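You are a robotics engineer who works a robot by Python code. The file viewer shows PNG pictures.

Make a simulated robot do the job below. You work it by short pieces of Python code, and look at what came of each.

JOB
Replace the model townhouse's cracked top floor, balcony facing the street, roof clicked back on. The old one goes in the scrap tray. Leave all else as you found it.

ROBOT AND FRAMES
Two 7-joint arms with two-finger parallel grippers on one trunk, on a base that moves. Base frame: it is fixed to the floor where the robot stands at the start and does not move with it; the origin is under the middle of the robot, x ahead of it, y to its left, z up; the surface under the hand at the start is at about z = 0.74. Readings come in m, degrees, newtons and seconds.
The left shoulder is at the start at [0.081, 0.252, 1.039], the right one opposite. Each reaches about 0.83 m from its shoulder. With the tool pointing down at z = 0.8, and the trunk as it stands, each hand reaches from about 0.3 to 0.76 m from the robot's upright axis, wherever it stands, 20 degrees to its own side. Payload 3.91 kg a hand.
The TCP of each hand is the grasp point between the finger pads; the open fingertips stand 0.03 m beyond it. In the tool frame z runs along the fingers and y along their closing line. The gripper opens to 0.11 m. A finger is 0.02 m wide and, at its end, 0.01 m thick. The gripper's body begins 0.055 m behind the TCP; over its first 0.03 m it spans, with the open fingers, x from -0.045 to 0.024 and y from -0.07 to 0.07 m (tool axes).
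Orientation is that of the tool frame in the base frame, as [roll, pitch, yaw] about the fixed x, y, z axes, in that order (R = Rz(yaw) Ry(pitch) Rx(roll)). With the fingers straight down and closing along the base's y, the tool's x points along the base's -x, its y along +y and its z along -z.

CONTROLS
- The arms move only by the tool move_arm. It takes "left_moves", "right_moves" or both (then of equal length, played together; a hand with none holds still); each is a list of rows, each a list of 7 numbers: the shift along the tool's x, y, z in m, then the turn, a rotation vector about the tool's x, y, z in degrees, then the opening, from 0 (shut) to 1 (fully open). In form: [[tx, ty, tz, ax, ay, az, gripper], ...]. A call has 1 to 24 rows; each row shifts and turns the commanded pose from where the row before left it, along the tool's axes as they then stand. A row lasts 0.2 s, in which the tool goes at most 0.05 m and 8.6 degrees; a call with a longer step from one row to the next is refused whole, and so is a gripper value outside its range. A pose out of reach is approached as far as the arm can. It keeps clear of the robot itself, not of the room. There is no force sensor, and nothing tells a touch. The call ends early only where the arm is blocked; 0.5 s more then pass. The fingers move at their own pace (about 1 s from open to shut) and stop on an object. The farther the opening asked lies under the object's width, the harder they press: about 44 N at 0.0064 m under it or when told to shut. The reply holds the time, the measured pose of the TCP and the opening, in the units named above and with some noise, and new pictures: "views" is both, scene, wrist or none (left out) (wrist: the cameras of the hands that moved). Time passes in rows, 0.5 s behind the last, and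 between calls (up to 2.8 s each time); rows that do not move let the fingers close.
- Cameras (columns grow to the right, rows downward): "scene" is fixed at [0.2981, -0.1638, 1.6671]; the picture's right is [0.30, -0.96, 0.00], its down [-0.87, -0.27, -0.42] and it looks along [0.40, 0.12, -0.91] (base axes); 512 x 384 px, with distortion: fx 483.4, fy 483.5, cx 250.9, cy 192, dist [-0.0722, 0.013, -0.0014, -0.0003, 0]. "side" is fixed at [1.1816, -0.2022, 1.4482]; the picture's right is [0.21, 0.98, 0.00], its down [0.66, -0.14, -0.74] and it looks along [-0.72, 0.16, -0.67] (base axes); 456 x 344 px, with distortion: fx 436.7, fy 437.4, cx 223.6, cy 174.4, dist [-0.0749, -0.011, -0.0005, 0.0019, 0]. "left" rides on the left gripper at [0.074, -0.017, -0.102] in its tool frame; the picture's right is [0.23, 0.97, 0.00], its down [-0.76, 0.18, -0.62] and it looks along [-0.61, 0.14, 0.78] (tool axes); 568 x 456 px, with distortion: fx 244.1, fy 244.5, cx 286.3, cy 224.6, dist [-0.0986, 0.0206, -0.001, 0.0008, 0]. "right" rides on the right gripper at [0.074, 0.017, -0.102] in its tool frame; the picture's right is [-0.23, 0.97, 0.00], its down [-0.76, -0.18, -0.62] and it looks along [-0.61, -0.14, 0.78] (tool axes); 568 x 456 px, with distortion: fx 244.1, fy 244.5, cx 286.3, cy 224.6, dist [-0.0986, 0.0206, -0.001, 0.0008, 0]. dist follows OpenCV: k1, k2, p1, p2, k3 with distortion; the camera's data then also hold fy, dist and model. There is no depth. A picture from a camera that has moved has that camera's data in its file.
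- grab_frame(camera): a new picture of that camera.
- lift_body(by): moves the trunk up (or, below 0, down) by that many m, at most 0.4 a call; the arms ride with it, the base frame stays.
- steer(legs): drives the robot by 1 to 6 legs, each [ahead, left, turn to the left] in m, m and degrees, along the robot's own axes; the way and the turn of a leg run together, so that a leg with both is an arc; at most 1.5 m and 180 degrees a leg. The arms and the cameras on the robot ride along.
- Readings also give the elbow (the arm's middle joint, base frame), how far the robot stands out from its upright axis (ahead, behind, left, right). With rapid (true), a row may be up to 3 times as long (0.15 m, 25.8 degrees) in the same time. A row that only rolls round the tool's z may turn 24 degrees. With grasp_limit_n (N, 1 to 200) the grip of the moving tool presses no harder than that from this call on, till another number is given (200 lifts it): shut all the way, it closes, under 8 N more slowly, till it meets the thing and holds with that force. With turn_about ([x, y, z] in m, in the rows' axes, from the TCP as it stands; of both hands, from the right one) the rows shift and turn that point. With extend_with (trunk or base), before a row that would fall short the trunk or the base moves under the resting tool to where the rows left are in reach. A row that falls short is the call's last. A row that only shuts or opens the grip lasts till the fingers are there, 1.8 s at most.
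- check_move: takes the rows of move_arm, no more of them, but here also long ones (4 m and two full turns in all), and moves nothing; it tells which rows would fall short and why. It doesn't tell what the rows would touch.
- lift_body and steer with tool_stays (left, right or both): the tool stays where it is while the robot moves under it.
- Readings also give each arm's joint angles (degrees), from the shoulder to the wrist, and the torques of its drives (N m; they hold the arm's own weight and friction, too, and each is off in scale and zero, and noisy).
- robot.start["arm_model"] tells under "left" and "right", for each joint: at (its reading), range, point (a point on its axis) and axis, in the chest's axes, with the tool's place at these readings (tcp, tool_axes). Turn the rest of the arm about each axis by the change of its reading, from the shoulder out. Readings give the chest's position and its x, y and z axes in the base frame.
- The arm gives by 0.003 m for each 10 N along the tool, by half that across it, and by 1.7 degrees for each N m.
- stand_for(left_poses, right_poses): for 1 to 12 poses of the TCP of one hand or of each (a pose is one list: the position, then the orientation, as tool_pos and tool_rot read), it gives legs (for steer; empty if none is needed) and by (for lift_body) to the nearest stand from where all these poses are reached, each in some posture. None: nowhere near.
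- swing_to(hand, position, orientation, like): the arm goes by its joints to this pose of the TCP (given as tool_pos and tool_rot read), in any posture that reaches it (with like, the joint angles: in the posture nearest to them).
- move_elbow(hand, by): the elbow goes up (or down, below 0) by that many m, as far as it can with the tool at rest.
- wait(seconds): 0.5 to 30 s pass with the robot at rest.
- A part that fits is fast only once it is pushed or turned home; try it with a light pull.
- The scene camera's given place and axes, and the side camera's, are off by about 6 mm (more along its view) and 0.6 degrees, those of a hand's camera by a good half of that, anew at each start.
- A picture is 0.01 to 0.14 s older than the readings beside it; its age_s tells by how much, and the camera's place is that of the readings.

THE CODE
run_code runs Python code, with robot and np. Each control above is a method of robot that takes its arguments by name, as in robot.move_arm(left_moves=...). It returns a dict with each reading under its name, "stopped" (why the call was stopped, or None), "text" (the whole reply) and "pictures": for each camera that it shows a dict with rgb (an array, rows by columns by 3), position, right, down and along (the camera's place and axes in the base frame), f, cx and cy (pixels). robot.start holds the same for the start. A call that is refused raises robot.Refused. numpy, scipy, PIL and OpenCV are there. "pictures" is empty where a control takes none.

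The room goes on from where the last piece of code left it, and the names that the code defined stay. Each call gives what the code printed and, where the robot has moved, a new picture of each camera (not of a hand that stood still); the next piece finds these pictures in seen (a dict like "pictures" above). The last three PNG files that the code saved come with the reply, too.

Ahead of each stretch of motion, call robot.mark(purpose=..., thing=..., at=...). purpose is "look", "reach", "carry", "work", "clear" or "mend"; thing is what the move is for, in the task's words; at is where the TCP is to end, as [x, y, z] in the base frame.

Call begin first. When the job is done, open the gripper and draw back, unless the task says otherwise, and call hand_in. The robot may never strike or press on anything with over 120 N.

Request:
begin()

```text
The code runs in /workdir/runs/start0.
time: 0.0
left_tool_pos: [0.449, 0.1503, 1.0533]
left_tool_rot: [180.0, 0.0, -180.0]
left_opening: 0.1102
left_joint angles: [134.2, 33.7, -66.3, 106.3, -71.7, 115.2, -101.4]
left_joint torques: [15.55, -0.48, 7.47, -0.3, -0.01, 0.05, -0.22]
left_elbow: [0.3648, 0.4138, 1.1048]
right_tool_pos: [0.4605, -0.352, 0.9866]
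right_tool_rot: [179.9, 0.1, -180.0]
right_opening: 0.1098
right_joint angles: [6.7, 126.4, 32.7, 110.1, 120.4, -79.9, 35.9]
right_joint torques: [11.19, 9.23, 6.72, -4.74, 0.21, -0.06, 0.38]
right_elbow: [0.2006, -0.5103, 1.2156]
trunk travel left (down, up): [-0.3, 0.214]
robot x, y, heading: [0.0062, -0.0008, -0.1]
stands out: [0.512, 0.316, 0.487, 0.592]
chest position: [0.0639, 0.0006, 1.0506]
chest axes: [[0.8328, 0.0, -0.5536], [0.0, 1.0, 0.0], [0.5536, 0.0, 0.8328]]
at 0 s; pictures: scene, right, left, side
```

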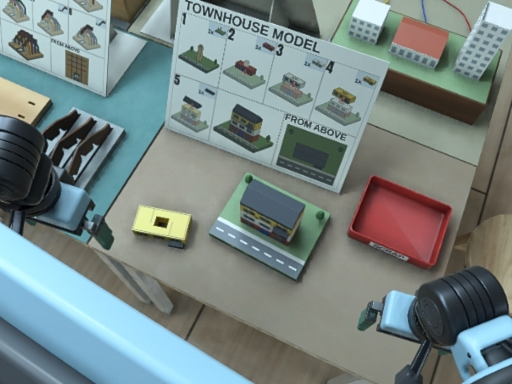

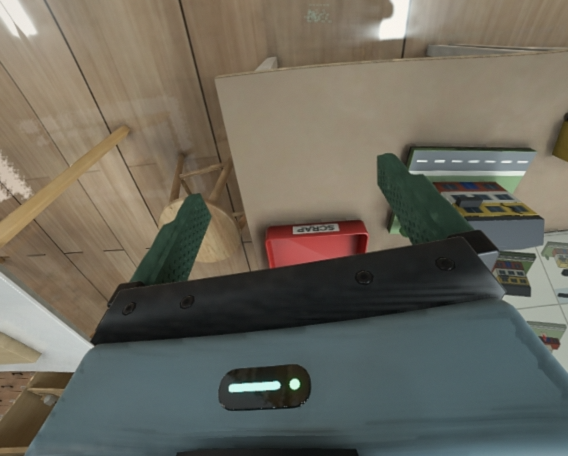

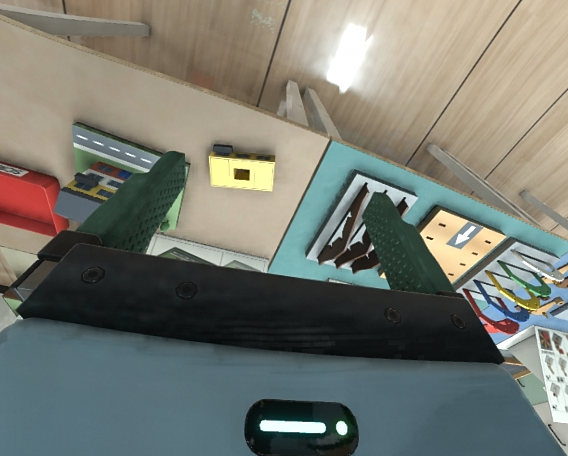

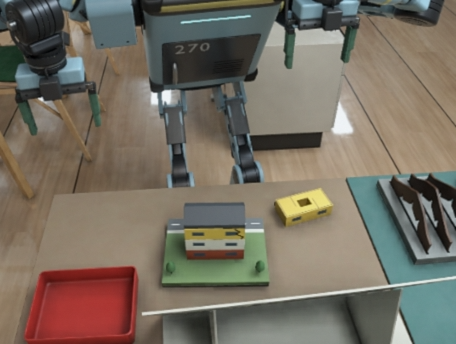

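```python
from PIL import Image
import cv2, os
print(os.getcwd())
S=robot.start
print(S.keys())
P=S['pictures']
for k,v in P.items():
    print(k,{a:(b if a!='rgb' else b.shape) for a,b in v.items()})
def crop(pic,box,scale,name):
    im=Image.fromarray(pic['rgb'] if isinstance(pic,dict) else pic).crop(box)
    im=im.resize((int(im.width*scale),int(im.height*scale)),Image.BICUBIC)
    im.save(name)
crop(P['scene'],(150,0,400,200),4.5,'a.png')
crop(P['scene'],(115,160,345,290),5,'b.png')
crop(P['side'],(140,170,350,300),5.5,'c.png')
print(S['arm_model'])
```

```text
/workdir/runs/start0
dict_keys(['stopped', 'text', 'time', 'left_tool_pos', 'left_tool_rot', 'left_opening', 'left_joint angles', 'left_joint torques', 'left_elbow', 'right_tool_pos', 'right_tool_rot', 'right_opening', 'right_joint angles', 'right_joint torques', 'right_elbow', 'trunk travel left (down, up)', 'robot x, y, heading', 'stands out', 'chest position', 'chest axes', 'pictures', 'arm_model'])
scene {'position': array([ 0.2981, -0.1638,  1.6671]), 'right': array([ 0.2963, -0.9551,  0.    ]), 'down': array([-0.8673, -0.269 , -0.4188]), 'along': array([ 0.4   ,  0.1241, -0.9081]), 'f': 483.4, 'cx': 250.9, 'cy': 192.0, 'fy': 483.5, 'dist': array([-0.0722,  0.013 , -0.0014, -0.0003,  0.    ]), 'model': 'radial', 'age_s': 0.086, 'rgb': (384, 512, 3)}
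right {'position': array([ 0.3861, -0.3354,  1.0882]), 'right': array([ 2.266e-01,  9.740e-01, -8.000e-04]), 'down': array([ 0.7613, -0.1767,  0.6238]), 'along': array([ 0.6075, -0.142 , -0.7816]), 'f': 244.1, 'cx': 286.3, 'cy': 224.6, 'fy': 244.5, 'dist': array([-0.0986,  0.0206, -0.001 ,  0.0008,  0.    ]), 'model': 'radial', 'age_s': 0.085, 'rgb': (456, 568, 3)}
left {'position': array([0.3727, 0.1347, 1.1554]), 'right': array([-2.264e-01,  9.740e-01, -9.000e-04]), 'down': array([0.7616, 0.1777, 0.6231]), 'along': array([ 0.6072,  0.1404, -0.7821]), 'f': 244.1, 'cx': 286.3, 'cy': 224.6, 'fy': 244.5, 'dist': array([-0.0986,  0.0206, -0.001 ,  0.0008,  0.    ]), 'model': 'radial', 'age_s': 0.1, 'rgb': (456, 568, 3)}
side {'position': array([ 1.1816, -0.2022,  1.4482]), 'right': array([0.2136, 0.9769, 0.    ]), 'down': array([ 0.658 , -0.1439, -0.7392]), 'along': array([-0.7221,  0.1579, -0.6735]), 'f': 436.7, 'cx': 223.6, 'cy': 174.4, 'fy': 437.4, 'dist': array([-0.0749, -0.011 , -0.0005,  0.0019,  0.    ]), 'model': 'radial', 'age_s': 0.098, 'rgb': (344, 456, 3)}
{'left': {'at': [134.23, 33.74, -66.34, 106.33, -71.69, 115.16, -101.41], 'range': [[-66.0, 170.0], [-23.0, 147.0], [-147.0, 147.0], [2.0, 144.0], [-164.0, 164.0], [-115.0, 115.0], [-172.0, 172.0]], 'point': [[0.02, 0.182, 0.0], [0.02, 0.252, 0.0], [0.0795, 0.3074, 0.0579], [0.2208, 0.414, 0.2123], [0.2302, 0.3363, 0.279], [0.2122, 0.151, 0.3737], [0.2426, 0.151, 0.3279]], 'axis': [[0.0, -1.0, 0.0], [-0.6976, 0.0, 0.7165], [-0.5959, -0.5554, -0.5801], [0.7986, -0.3337, -0.5008], [0.0864, 0.8871, -0.4534], [0.8163, 0.1979, 0.5427], [-0.5537, 0.0002, 0.8327]], 'slides': [False, False, False, False, False, False, False], 'tcp': [0.3174, 0.151, 0.2155], 'tool_axes': [[-0.8327, -0.0001, -0.5537], [0.0, 1.0, -0.0002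], [0.5537, -0.0002, -0.8327]]}, 'right': {'at': [6.7, 126.36, 32.68, 110.13, 120.39, -79.85, 35.95], 'range': [[-66.0, 170.0], [-23.0, 147.0], [-147.0, 147.0], [2.0, 144.0], [-164.0, 164.0], [-115.0, 115.0], [-172.0, 172.0]], 'point': [[0.02, -0.182, 0.0], [0.02, -0.252, 0.0], [0.0131, -0.3324, 0.0588], [0.0205, -0.5104, 0.2119], [0.1015, -0.473, 0.2629], [0.2605, -0.3523, 0.3245], [0.291, -0.3523, 0.2788]], 'axis': [[0.0, -1.0, 0.0], [-0.9932, 0.0, -0.1167], [-0.0692, -0.8053, 0.5888], [-0.6153, 0.499, 0.6102], [0.7611, 0.5777, 0.295], [0.4883, -0.8096, 0.3256], [0.5543, -0.0004, -0.8323]], 'slides': [False, False, False, False, False, False, False], 'tcp': [0.3658, -0.3524, 0.1664], 'tool_axes': [[-0.8323, 0.0001, -0.5543], [0.0003, 1.0, -0.0003], [0.5543, -0.0004, -0.8323]]}}
at 0 s; pictures: a.png, b.png, c.png
```

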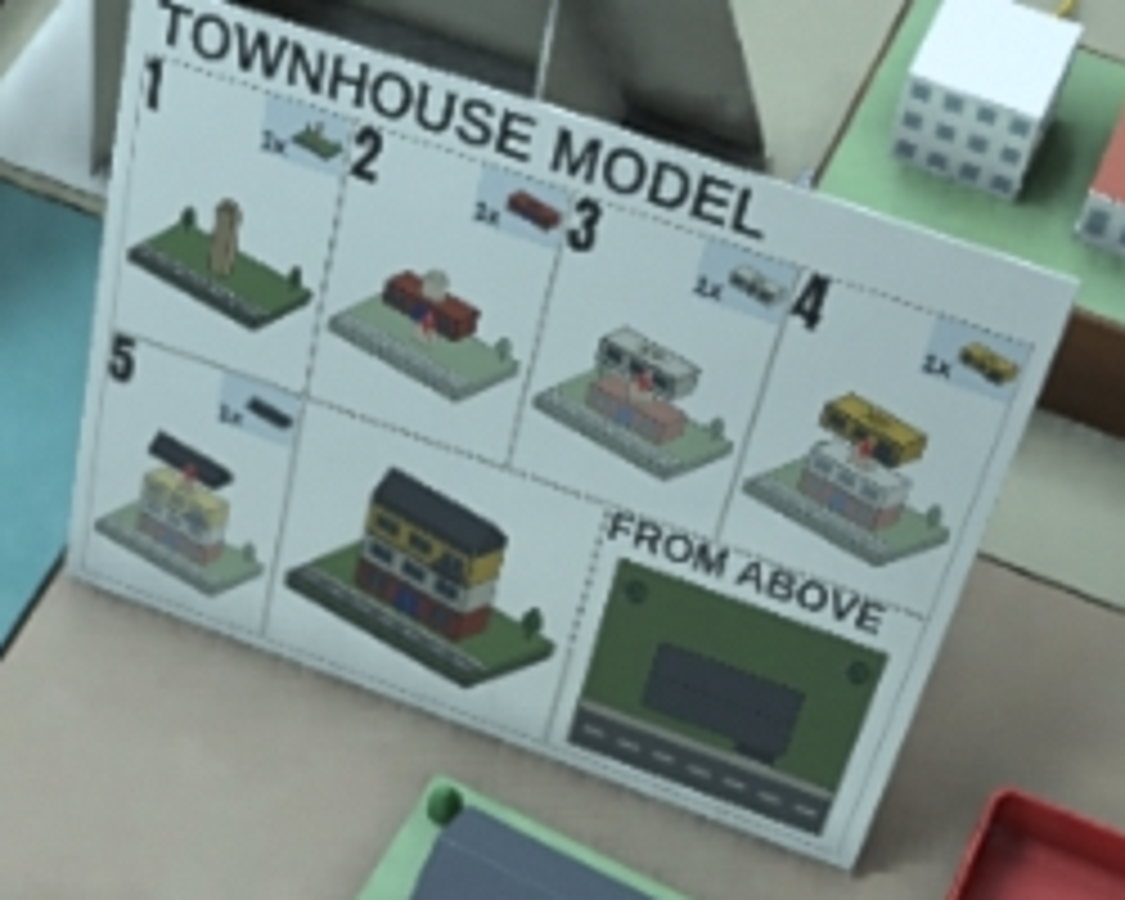

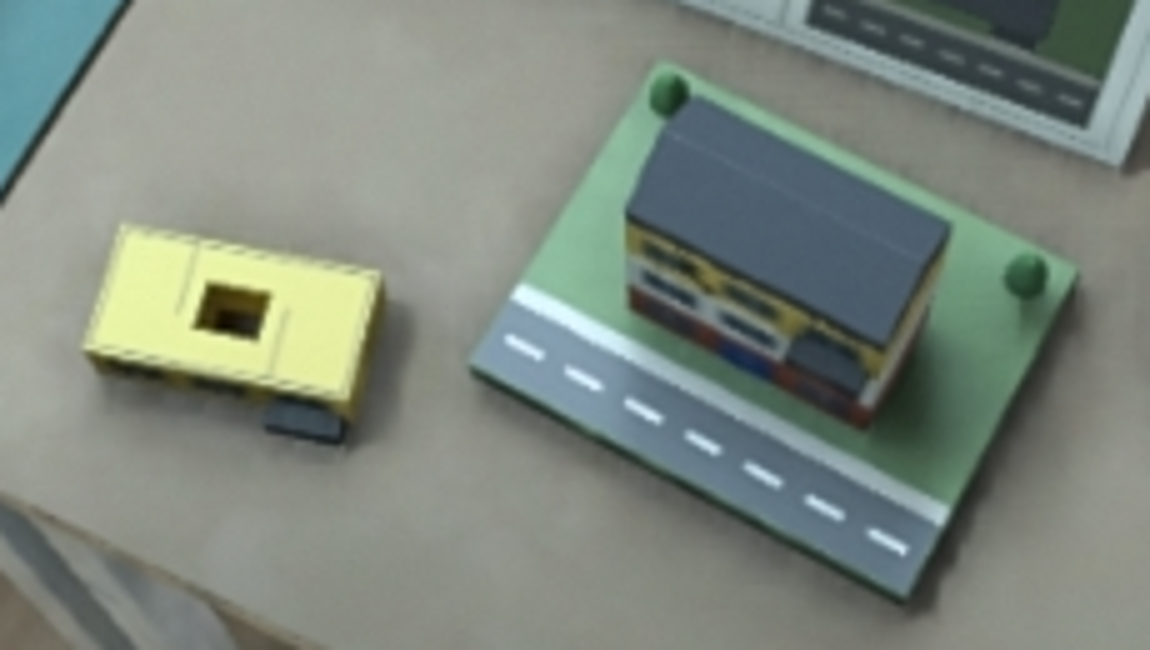

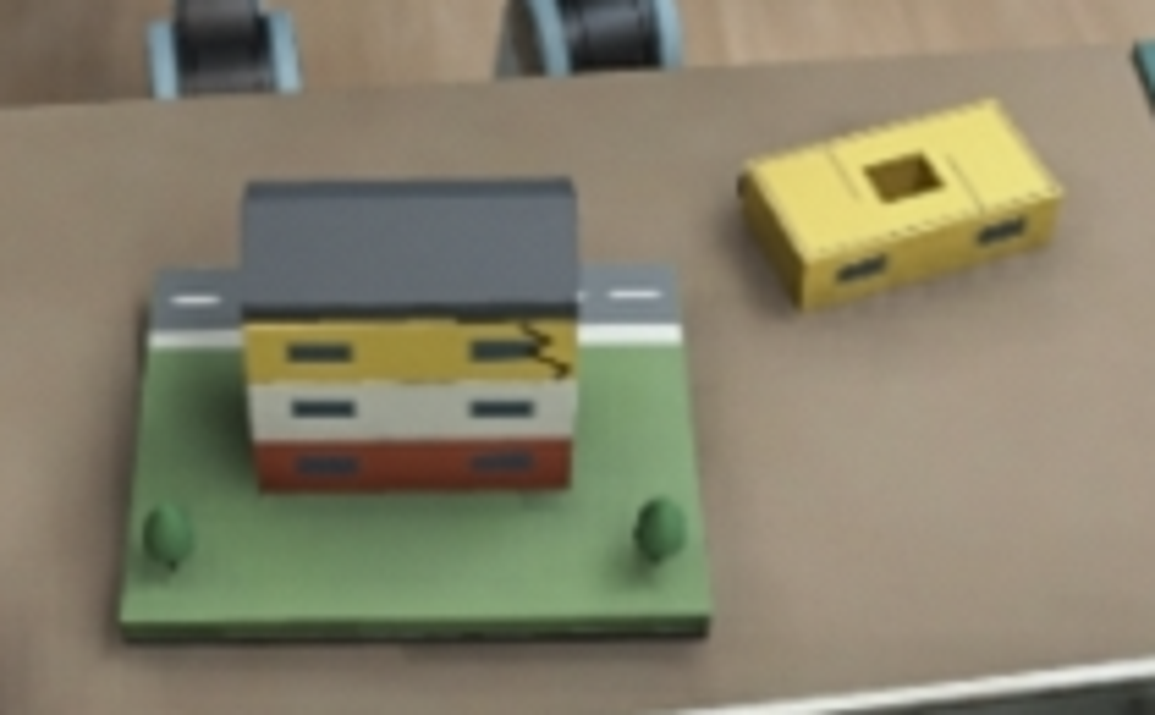

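```python
def avg(cam,n=10):
    fs=[]
    for i in range(n):
        r=robot.grab_frame(camera=cam)
        p=r['pictures'][cam]
        fs.append(p['rgb'].astype(float))
    q=dict(p); q['rgb']=np.clip(np.mean(fs,0)+0.5,0,255).astype(np.uint8)
    return q
A={c:avg(c) for c in ['scene','side','left','right']}
r=robot.grab_frame(camera='scene'); print(r['text'])
def crop(pic,box,scale,name,grid=0,pts=None):
    from PIL import ImageDraw
    im=Image.fromarray(pic['rgb'] if isinstance(pic,dict) else pic).crop(box)
    im=im.resize((int(im.width*scale),int(im.height*scale)),Image.LANCZOS)
    d=ImageDraw.Draw(im)
    if grid:
        for x in range((box[0]//grid+1)*grid,box[2],grid):
            X=(x+0.5-box[0])*scale; d.line([(X,0),(X,8)],fill=(255,0,0)); d.text((X+2,8),str(x),fill=(255,0,0))
        for y in range((box[1]//grid+1)*grid,box[3],grid):
            Y=(y+0.5-box[1])*scale; d.line([(0,Y),(8,Y)],fill=(255,0,0)); d.text((10,Y-5),str(y),fill=(255,0,0))
    if pts is not None:
        for p in pts:
            X=(p[0]+0.5-box[0])*scale;Y=(p[1]+0.5-box[1])*scale
            d.ellipse([X-2,Y-2,X+2,Y+2],fill=(255,0,255))
    im.save(name)
crop(A['scene'],(160,20,280,170),7,'a.png')
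crop(A['left'],(40,100,300,240),4.5,'b.png')
crop(A['right'],(380,120,568,360),4.5,'c.png')
```

```text
taken
at 0 s; pictures: a.png, b.png, c.png
```

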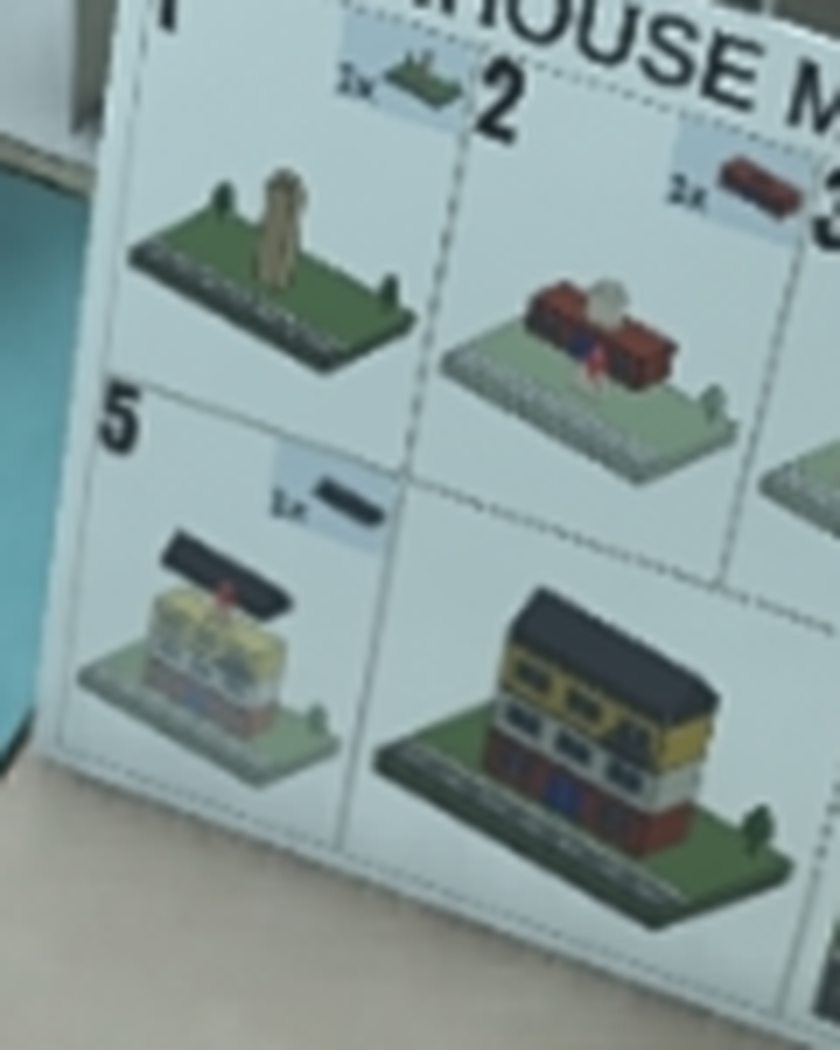

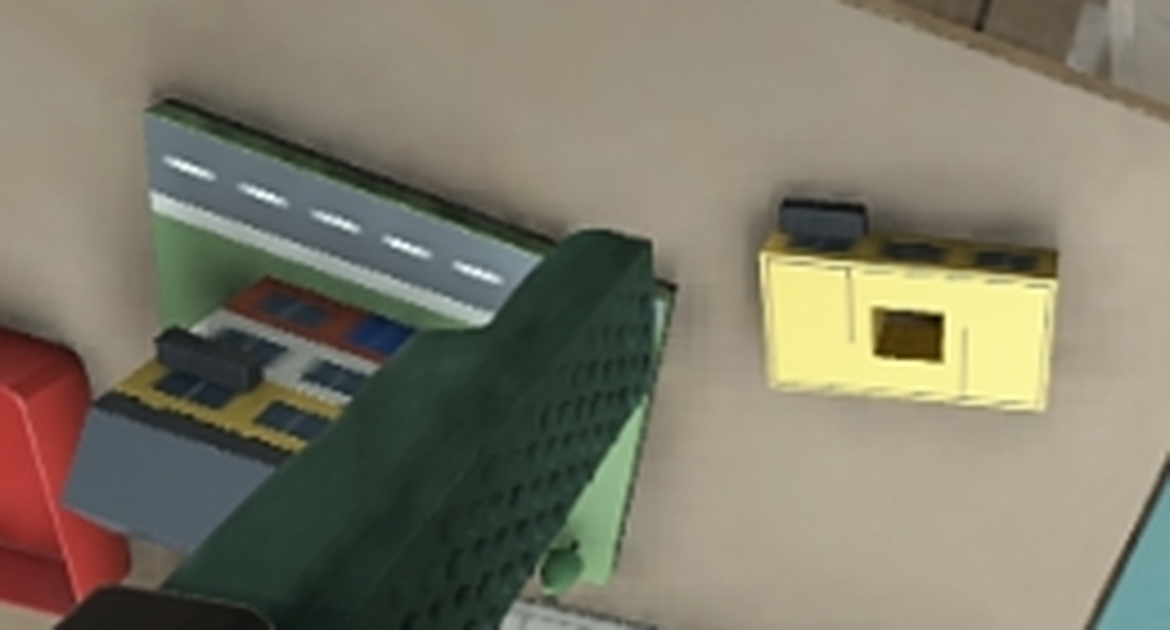

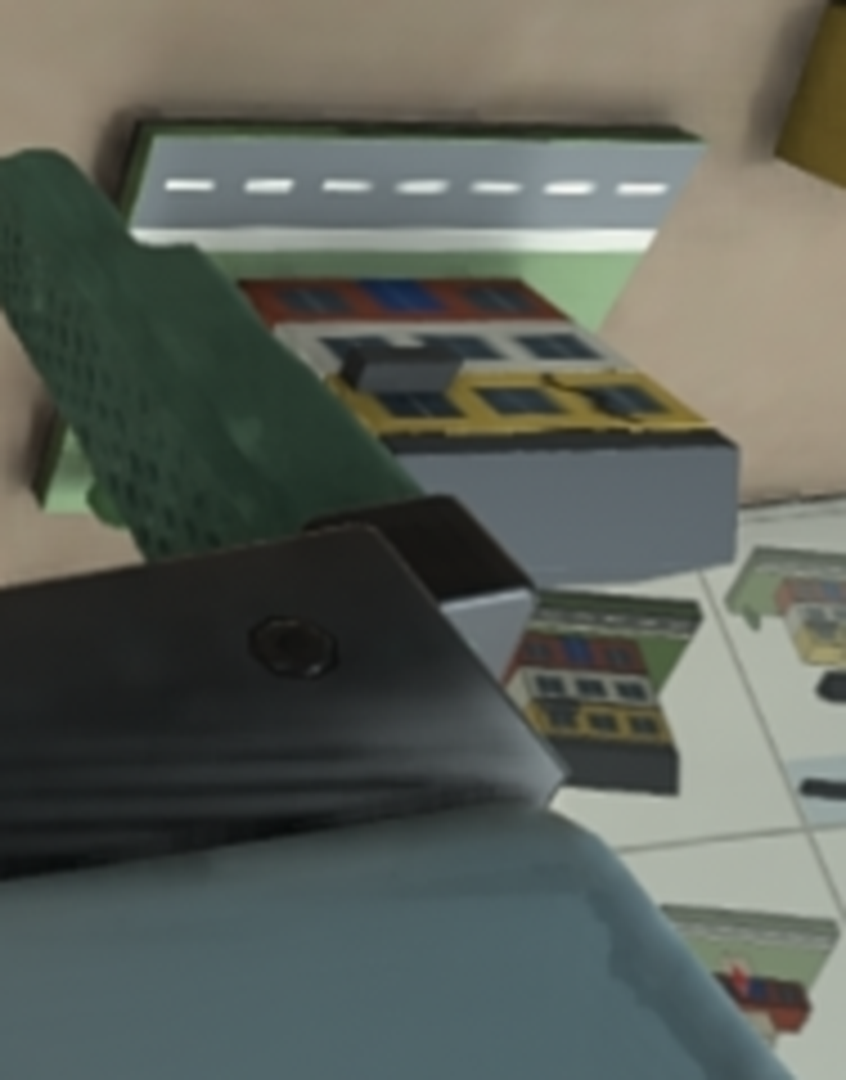

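```python
def proj(p,X):
    X=np.atleast_2d(np.array(X,float))-p['position']
    x=X@p['right']/(X@p['along']); y=X@p['down']/(X@p['along'])
    k1,k2,p1,p2,k3=p['dist']; r2=x*x+y*y; g=1+k1*r2+k2*r2*r2+k3*r2**3
    xd=x*g+2*p1*x*y+p2*(r2+2*x*x); yd=y*g+p1*(r2+2*y*y)+2*p2*x*y
    return np.stack([p['f']*xd+p['cx'],p['fy']*yd+p['cy']],1)
def ray(p,uv):
    K=np.array([[p['f'],0,p['cx']],[0,p['fy'],p['cy']],[0,0,1]])
    n=cv2.undistortPointsIter(np.array([[uv]],float),K,np.array(p['dist']),None,None,(3,100,1e-10))[0,0]
    d=n[0]*p['right']+n[1]*p['down']+p['along']
    return d/np.linalg.norm(d)
def onz(p,uv,z):
    d=ray(p,uv); return p['position']+d*(z-p['position'][2])/d[2]
def tri(obs):
    M=np.zeros((3,3));b=np.zeros(3)
    for p,uv in obs:
        d=ray(p,uv);Q=np.eye(3)-np.outer(d,d);M+=Q;b+=Q@p['position']
    X=np.linalg.solve(M,b)
    return X,[np.round(proj(p,X)[0]-uv,1) for p,uv in obs]
crop(A['scene'],(200,165,340,290),8,'a.png',grid=10)
crop(A['side'],(155,190,285,295),8,'b.png',grid=10)
crop(A['scene'],(122,195,202,260),12,'c.png',grid=10)
```

```text
at 0 s; pictures: a.png, b.png, c.png
```

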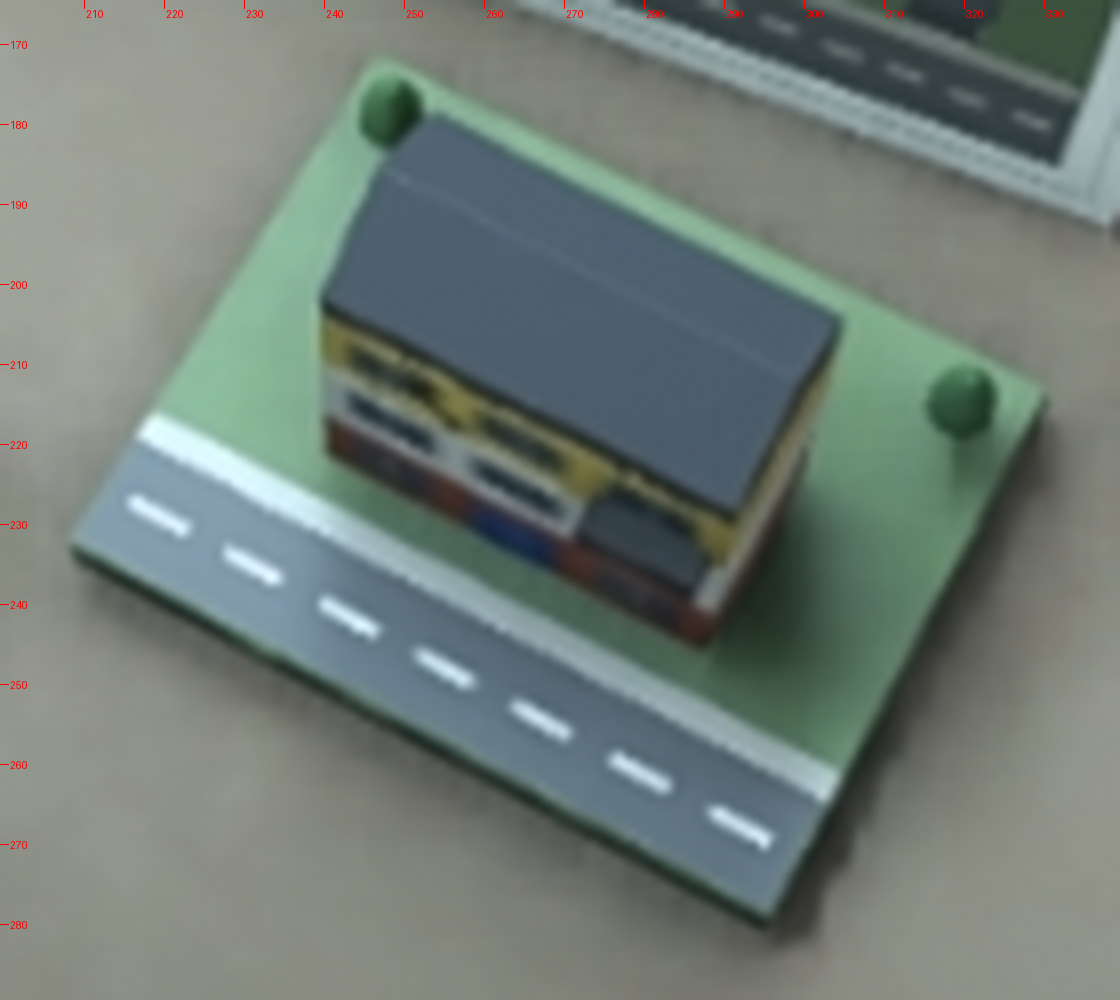

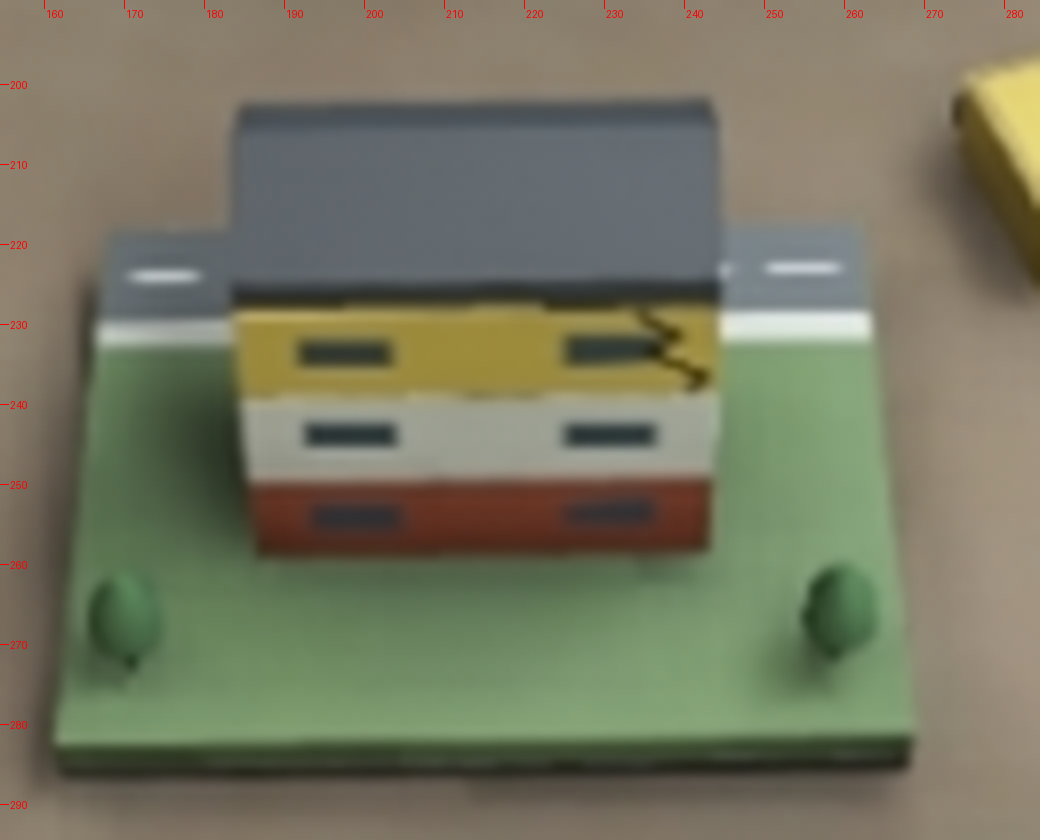

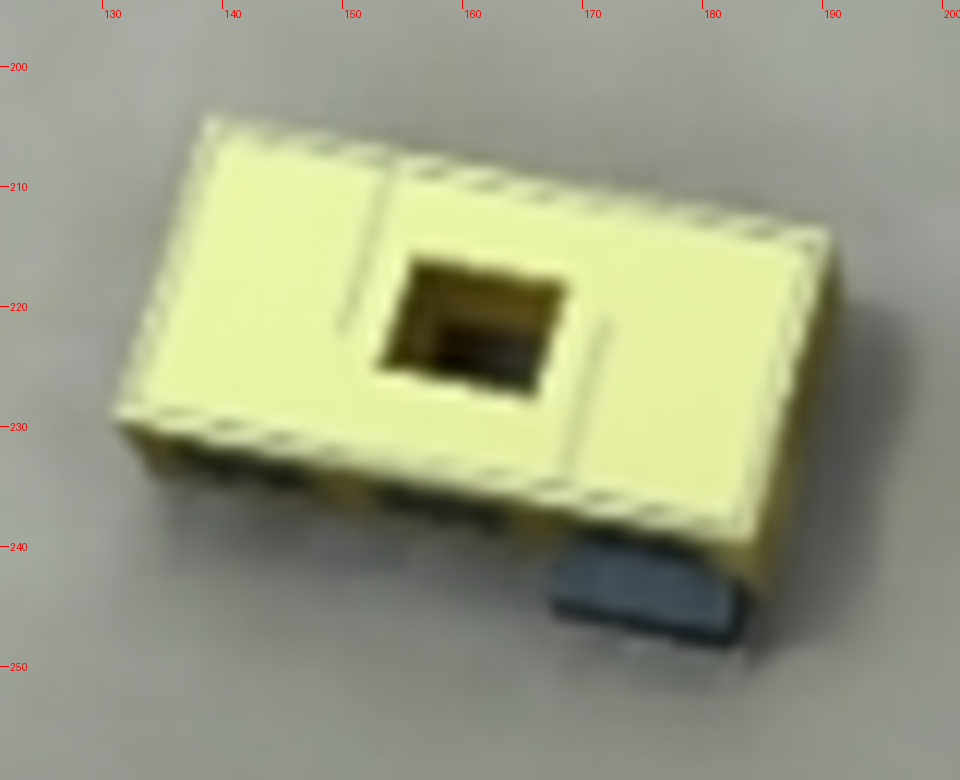

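```python
crop(A['side'],(265,180,345,235),12,'a.png',grid=10)
crop(A['left'],(200,135,285,200),12,'b.png',grid=10)
crop(A['right'],(395,135,555,265),7,'c.png',grid=10)
```

```text
at 0 s; pictures: a.png, b.png, c.png
```

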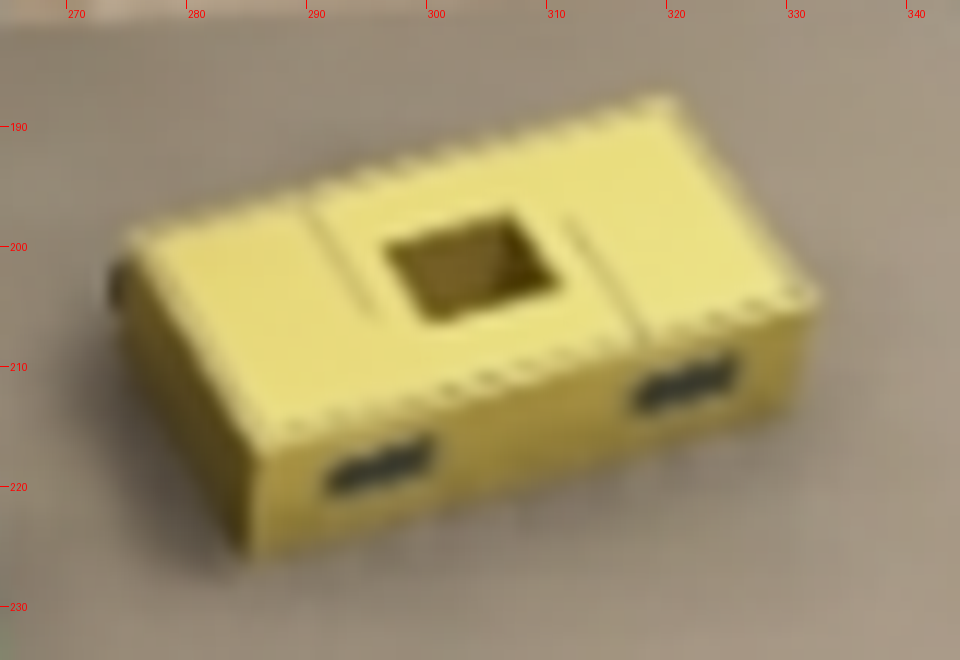

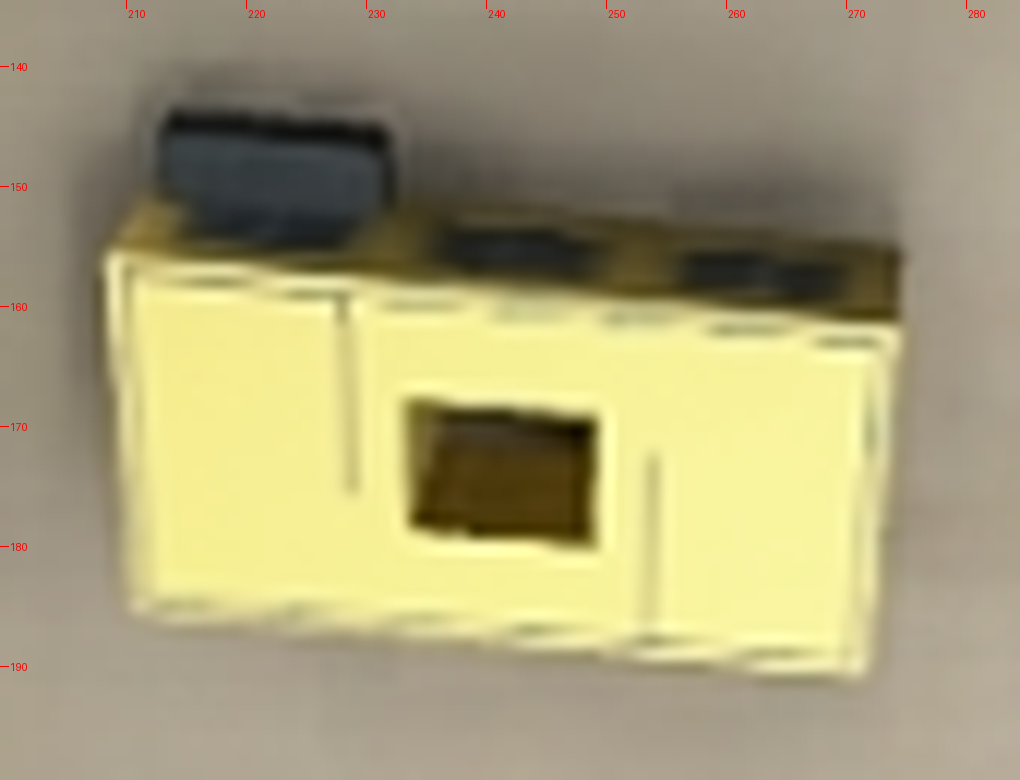

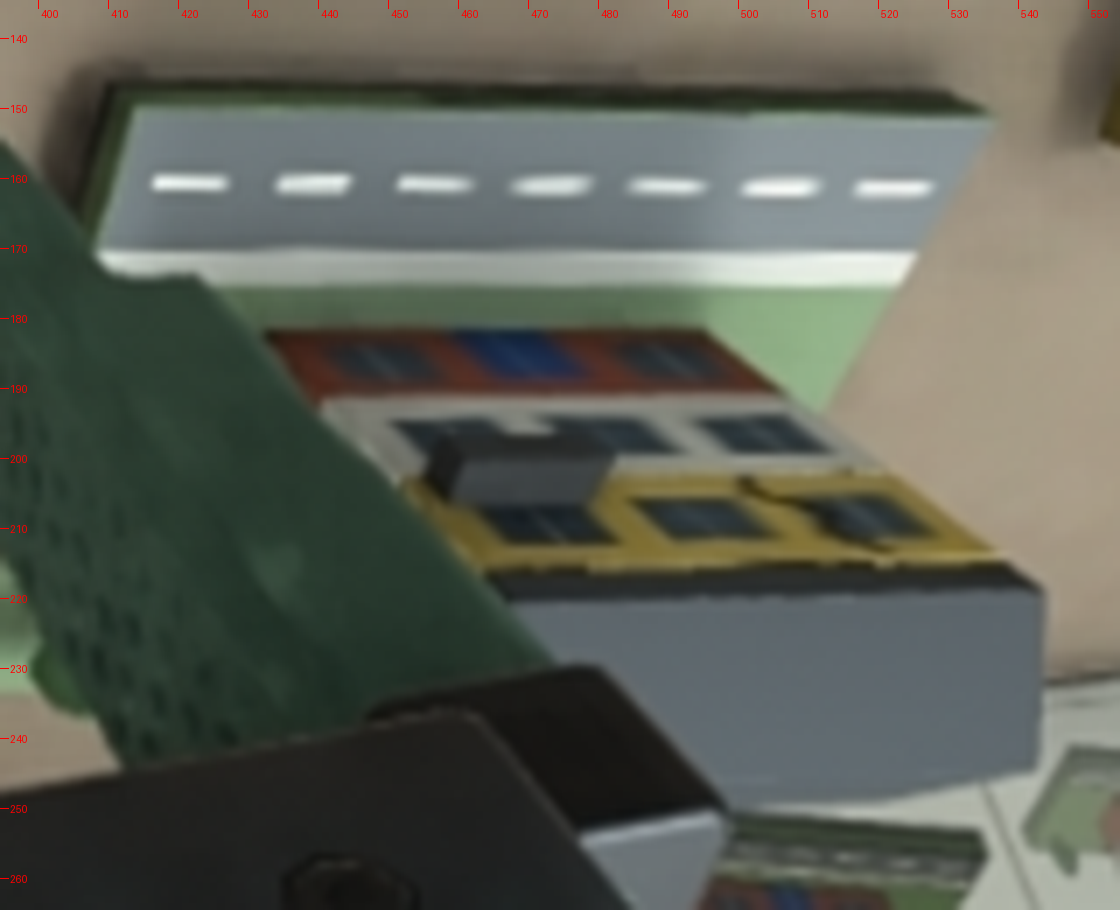

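```python
from scipy.optimize import least_squares
from scipy.spatial.transform import Rotation as Rot
def px(o,s): return lambda X,Y:(X/s+o[0]-0.5,Y/s+o[1]-0.5)
# params
names=['hx','hy','hth','zb','BL','BF','BB','L','W','H','RL','RW','e','rh','sx','sy','sth','zt','hole']
x0=dict(hx=0.62,hy=-0.1,hth=0.2,zb=0.755,BL=0.1,BF=0.08,BB=0.08,L=0.055,W=0.027,H=0.027,RL=0.055,RW=0.027,e=0.006,rh=0.015,sx=0.55,sy=0.1,sth=0.5,zt=0.74,hole=0.012)
def Hf(q,a,b,z):
    c,s=np.cos(q['hth']),np.sin(q['hth']); return np.array([q['hx']+c*a-s*b,q['hy']+s*a+c*b,z])
def Sf(q,a,b,z):
    c,s=np.cos(q['sth']),np.sin(q['sth']); return np.array([q['sx']+c*a-s*b,q['sy']+s*a+c*b,z])
def pt(q,n):
    k,c=n.split('_'); a={'F':-1,'B':1,'M':0}[c[0]]; b={'L':1,'R':-1}[c[1]]
    if k=='base': return Hf(q,-q['BF'] if a<0 else q['BB'],b*q['BL'],q['zb'])
    if k[0]=='f': return Hf(q,a*q['W'],b*q['L'],q['zb']+int(k[1])*q['H'])
    if k=='eave': return Hf(q,a*q['RW'],b*q['RL'],q['zb']+3*q['H']+q['e'])
    if k=='ridge': return Hf(q,0,b*q['RL'],q['zb']+3*q['H']+q['e']+q['rh'])
    if k=='st': return Sf(q,a*q['W'],b*q['L'],q['zt']+q['H'])
    if k=='sb': return Sf(q,a*q['W'],b*q['L'],q['zt'])
    if k=='sh': return Sf(q,a*q['hole'],b*q['hole'],q['zt']+q['H'])
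obs=[]
def add(cam,f,d):
    for n,v in d.items(): obs.append((cam,n,f(*v)))
add('scene',px((200,165),8),dict(base_FL=(68,542),base_FR=(770,916),base_BR=(1050,397),base_BL=(378,55),eave_FL=(322,296),eave_FR=(738,510),eave_BR=(845,320),eave_BL=(432,113),ridge_ML=(383,172),ridge_MR=(803,383),f0_FL=(329,453),f0_FR=(707,648)))
add('side',px((155,190),8),dict(base_BR=(54,744),base_BL=(917,735),base_FR=(107,232),base_FL=(866,226),eave_BR=(233,286),eave_BL=(722,281),ridge_MR=(234,131),ridge_ML=(718,124),eave_FR=(240,104),eave_FL=(711,98),f3_BR=(234,310),f3_BL=(722,304),f2_BR=(241,399),f2_BL=(719,394),f1_BR=(249,483),f1_BL=(714,477),f0_BR=(256,558),f0_BL=(709,551)))
add('right',px((395,135),7),dict(base_FR=(133,105),base_FL=(997,116),f0_FR=(262,330),f0_FL=(706,329),f1_FR=(320,399),f1_FL=(787,394),f2_FR=(398,482),f2_FL=(889,474),f3_FL=(1005,560),eave_FL=(1045,590),ridge_ML=(1040,768)))
add('left',px((40,100),4.5),dict(base_FR=(146,110),base_BL=(607,583),f0_FR=(267,277),eave_FR=(95,405),ridge_MR=(63,503)))
add('scene',px((122,195),12),dict(st_BL=(207,115),st_BR=(833,232),st_FR=(752,540),st_FL=(110,415),sh_BL=(413,257),sh_BR=(570,284),sh_FR=(537,399),sh_FL=(378,368)))
add('side',px((265,180),12),dict(st_FR=(122,235),st_FL=(672,90),st_BL=(825,297),st_BR=(257,456),sb_BR=(247,562),sb_BL=(793,412),sh_FR=(383,245),sh_FL=(512,210),sh_BL=(562,288),sh_BR=(432,325)))
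add('left',px((200,135),12),dict(st_FR=(105,252),st_FL=(902,325),st_BL=(866,680),st_BR=(133,615),sh_FR=(405,398),sh_FL=(599,416),sh_BL=(596,549),sh_BR=(410,528),sb_FL=(903,247),sb_FR=(135,200)))
cams=['scene','side','left','right']
def corr(p,d):
    # d: translation (cam axes right,down,along), rotation (cam axes)
    M=np.stack([p['right'],p['down'],p['along']],1)
    M2=M@Rot.from_rotvec(d[3:]).as_matrix()
    q=dict(p);q['position']=p['position']+M@d[:3];q['right'],q['down'],q['along']=M2.T
    return q
sig={c:np.array([.004,.004,.007,.006,.006,.006])*(1 if c in('scene','side') else .55) for c in cams}
def res(x):
    q=dict(zip(names,x)); D={c:x[len(names)+6*i:len(names)+6*i+6] for i,c in enumerate(cams)}
    C={c:corr(A[c],D[c]) for c in cams}
    r=[(proj(C[c],pt(q,n))[0]-uv)/0.4 for c,n,uv in obs]
    r+= [D[c]/sig[c] for c in cams]
    return np.concatenate(r)
sol=least_squares(res,np.r_[[x0[n] for n in names],np.zeros(24)],loss='soft_l1',x_scale=0.01)
Q=dict(zip(names,sol.x)); D={c:sol.x[len(names)+6*i:len(names)+6*i+6] for i,c in enumerate(cams)}
cov=np.linalg.inv(sol.jac.T@sol.jac)
for i,n in enumerate(names): print(n,round(Q[n],4),'+-',round(cov[i,i]**.5,4))
print(np.degrees([Q['hth'],Q['sth']]))
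for c in cams: print(c,np.round(D[c],4))
rr=res(sol.x)[:2*len(obs)].reshape(-1,2)*.4
print(rr.std(0)); print([(o[0],o[1],np.round(r,1)) for o,r in zip(obs,rr) if np.abs(r).max()>0.8])
C={c:corr(A[c],D[c]) for c in cams}
crop(A['scene'],(335,165,465,280),8,'a.png',grid=10)
crop(A['side'],(15,255,150,344),8,'b.png',grid=10)
crop(A['scene'],(0,0,512,384),2.2,'c.png',grid=50)
```

```text
hx 0.6475 +- 0.0029
hy -0.1043 +- 0.0017
hth -0.2028 +- 0.0035
zb 0.76 +- 0.0039
BL 0.0992 +- 0.0007
BF 0.0792 +- 0.0006
BB 0.0786 +- 0.0008
L 0.0547 +- 0.0004
W 0.0273 +- 0.0003
H 0.0302 +- 0.0003
RL 0.0541 +- 0.0004
RW 0.0274 +- 0.0004
e 0.0097 +- 0.0006
rh 0.0199 +- 0.0006
sx 0.5776 +- 0.0028
sy 0.1041 +- 0.0022
sth 0.1175 +- 0.0057
zt 0.7436 +- 0.0042
hole 0.0119 +- 0.0003
[-11.61834792   6.7340608 ]
scene [ 0.0023 -0.0009 -0.0121  0.0004  0.0047 -0.0086]
side [-0.0001  0.0012  0.0072  0.0028 -0.0013  0.0022]
left [ 0.0002 -0.0007  0.0033 -0.0007  0.0017  0.0072]
right [ 0.0004  0.0006 -0.0032  0.0007  0.002   0.0008]
[0.46961364 0.45667646]
[('scene', 'f0_FR', array([-0. ,  0.8])), ('scene', 'sh_BL', array([ 1. , -0.8])), ('scene', 'sh_BR', array([-0.8, -1. ])), ('scene', 'sh_FR', array([-1.1,  0.3])), ('side', 'sh_BR', array([0.9, 0.2])), ('left', 'st_FR', array([-0.3,  1. ])), ('left', 'sh_FR', array([ 0.8, -0.4])), ('left', 'sh_FL', array([-1.3, -0.7])), ('left', 'sh_BL', array([-1.2,  0.7])), ('left', 'sh_BR', array([0.7, 1.3])), ('left', 'sb_FR', array([ 1.6, -1.6]))]
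at 0 s; pictures: a.png, b.png, c.png
```

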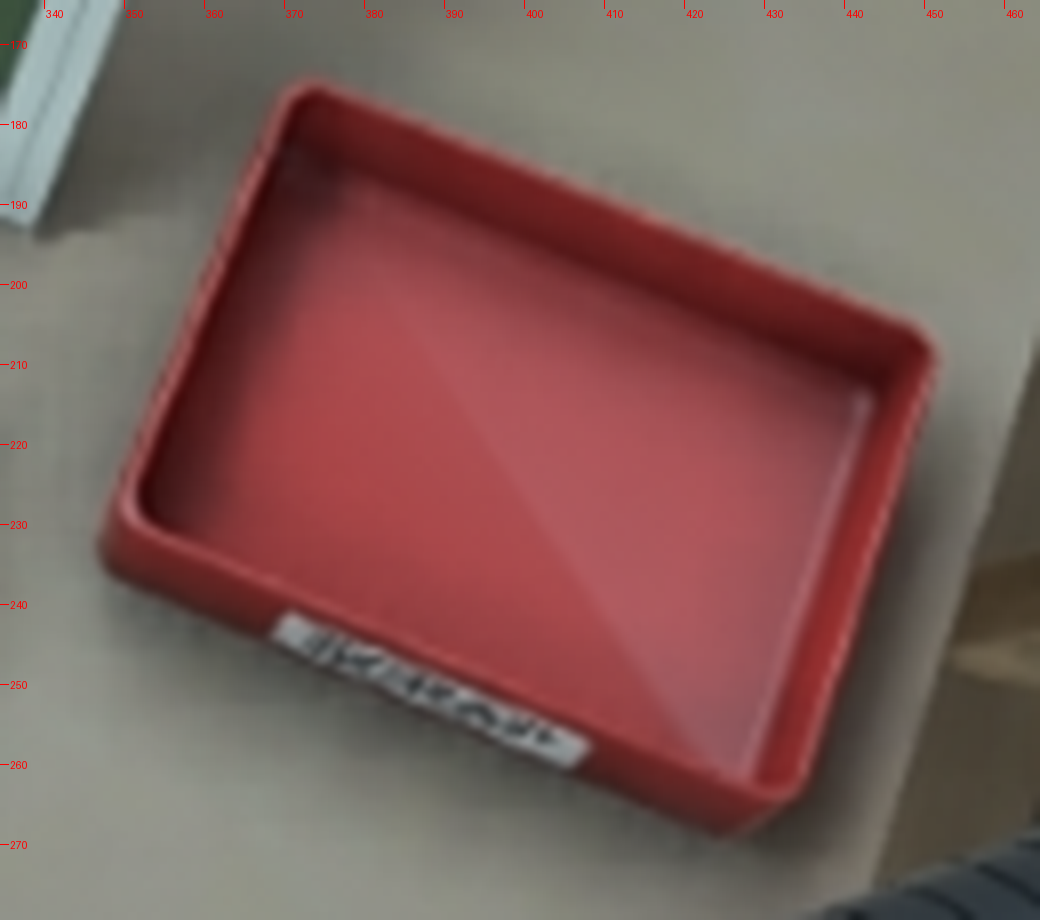

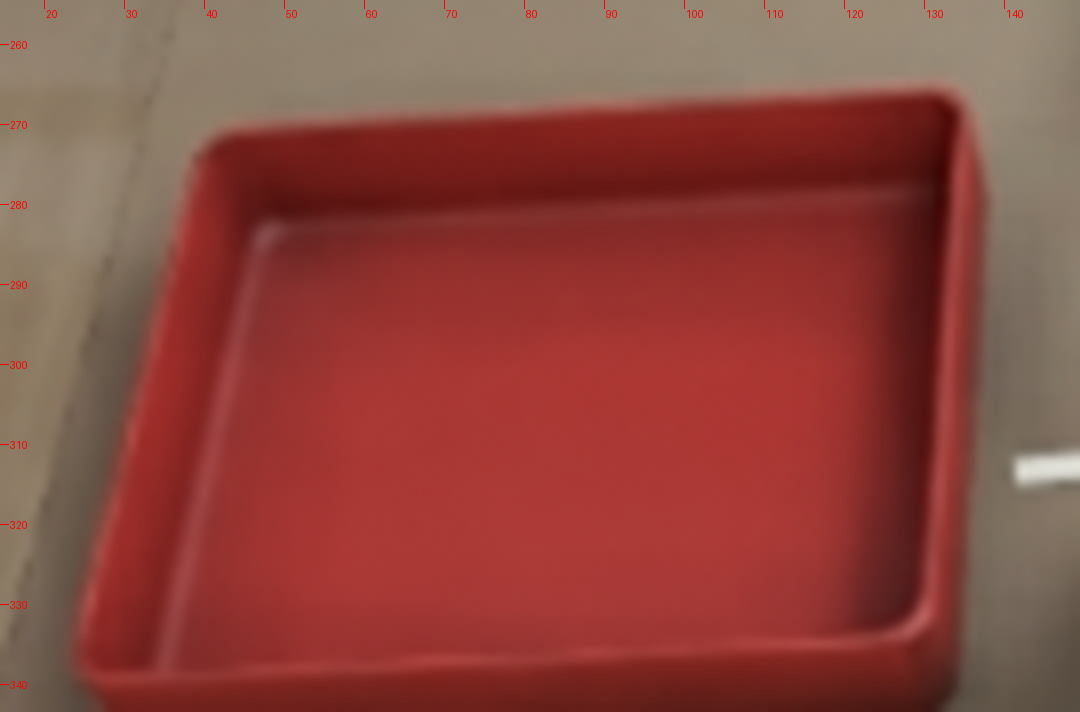

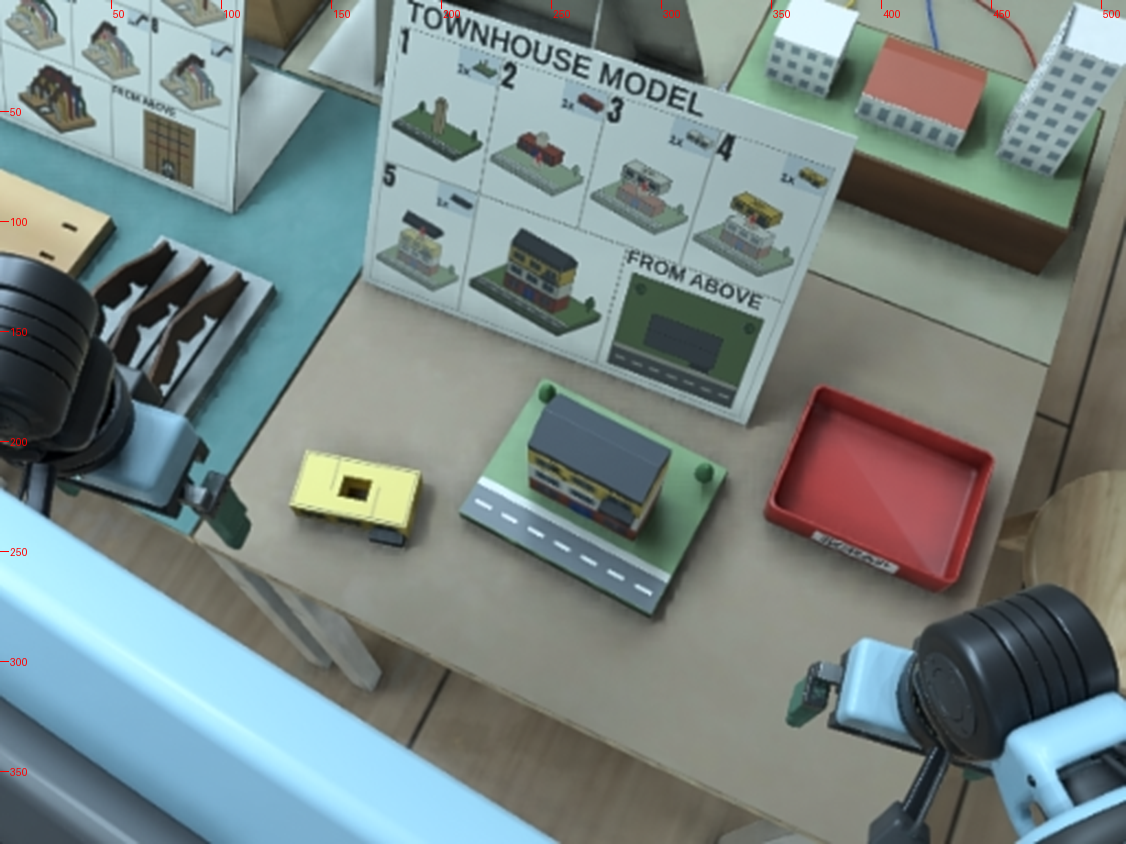

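```python
s1=px((335,165),8); s2=px((15,255),8); s3=px((0,0),2.2)
for n,a,b in [('BL',(305,80),(925,635)),('BR',(935,340),(80,675)),('FR',(800,795),(210,135)),('FL',(125,515),(960,92))]:
    print('tray',n,tri([(C['scene'],s1(*a)),(C['side'],s2(*b))]))
print('sheet top right',tri([(C['scene'],s3(857,135)),(C['side'],s2(1015,470))]))
print('sheet bottom',onz(C['scene'],s3(748,425),0.7436),onz(C['scene'],s3(365,283),0.7436))
print('table edge',onz(C['scene'],s3(195,540),0.7436),onz(C['scene'],s3(820,838),0.7436),onz(C['scene'],s3(1050,365),0.7436))
def Rdown(yang):  # tool y direction angle in deg, fingers down
    a=np.radians(yang); y=np.array([np.cos(a),np.sin(a),0]); z=np.array([0,0,-1.]); return np.stack([np.cross(y,z),y,z],1)
def eul(R): return list(Rot.from_matrix(R).as_euler('xyz',degrees=True))
def Rof(e): return Rot.from_euler('xyz',e,degrees=True).as_matrix()
hth=np.degrees(Q['hth']); sth=np.degrees(Q['sth'])
for lo in (0,180):
  for ro in (0,180):
    lp=[[Q['hx'],Q['hy'],z]+eul(Rdown(hth+lo)) for z in (0.875,0.95)]
    rp=[[Q['hx'],Q['hy'],z]+eul(Rdown(hth+ro)) for z in (0.85,0.93)]+[[Q['sx'],Q['sy'],0.775]+eul(Rdown(sth+ro)),[0.66,-0.37,0.78]+eul(Rdown(ro-2))]
    r=robot.stand_for(left_poses=lp,right_poses=rp); print(lo,ro,r['text'] if r else r)
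def row1(p0,R0,p1,R1,g): return list(R0.T@(np.array(p1)-p0))+list(Rot.from_matrix(R0.T@R1).as_rotvec(degrees=True))+[g]
for h in('left','right'):
  p0=np.array(S[h+'_tool_pos']);R0=Rof(S[h+'_tool_rot'])
  for o in (0,180):
    r=robot.check_move(**{h+'_moves':[row1(p0,R0,[Q['hx'],Q['hy'],0.93],Rdown(hth+o),1),[0,0,0.06,0,0,0,1]]}); print(h,o,r['text'])
```

```text
tray BL (array([ 0.80780414, -0.27877152,  0.78122663]), [array([-0.4, -0.1]), array([-0.5,  0.1])])
tray BR (array([ 0.78399089, -0.4498117 ,  0.78213782]), [array([-0.1, -0. ]), array([-0.2,  0. ])])
tray FR (array([ 0.65255134, -0.43316019,  0.78390259]), [array([-0.5, -0.1]), array([-0.6,  0. ])])
tray FL (array([ 0.67448166, -0.26089266,  0.78219662]), [array([0., 0.]), array([0., 0.])])
sheet top right (array([ 0.91137579, -0.23644706,  1.00650176]), [array([0.8, 0.2]), array([ 1.3, -0.1])])
sheet bottom [ 0.76455617 -0.22487874  0.7436    ] [0.80124698 0.18911444 0.7436    ]
table edge [0.49340574 0.23609653 0.7436    ] [ 0.41315676 -0.3709871   0.7436    ] [ 0.92411919 -0.50438224  0.7436    ]
0 0 legs: [[0.225, 0.0, 0.0]]
by: 0.0
0 180 legs: [[0.225, 0.0, 0.0]]
by: 0.0
180 0 legs: [[0.225, 0.0, 0.0]]
by: 0.0
180 180 legs: [[0.225, 0.0, 0.0]]
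by: 0.0
left 0 left hand would fall short: row 1, 2 (row 1: joint 7 at its end (1 is at the shoulder); short by 0.149 m and 44.0 degrees; no clear posture reaches the last pose from here; it does with the base 0.1 m ahead and 0.0 to the left; it does with the tool turned by [-6.0, -29.0, 0.0] degrees about the base axes; with extend_with the robot looks for a place from which the rows are in reach)
left 180 left hand would fall short: row 1, 2 (row 1: the arm would meet the robot's body; short by 0.062 m and 14.0 degrees; no clear posture reaches the last pose from here; it does with the base 0.1 m ahead and 0.0 to the left; it does with the tool turned by [-6.0, -29.0, 0.0] degrees about the base axes; with extend_with the robot looks for a place from which the rows are in reach)
right 0 right hand would fall short: row 1, 2 (row 1: joint 2 at its end (1 is at the shoulder); short by 0.11 m and 35.0 degrees; another posture of the arm reaches the last pose; with extend_with the robot looks for a place from which the rows are in reach)
right 180 right hand would fall short: row 1, 2 (row 1: joint 2 at its end (1 is at the shoulder); short by 0.11 m and 28.0 degrees; another posture of the arm reaches the last pose; with extend_with the robot looks for a place from which the rows are in reach)
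at 0 s; pictures: scene, side
```

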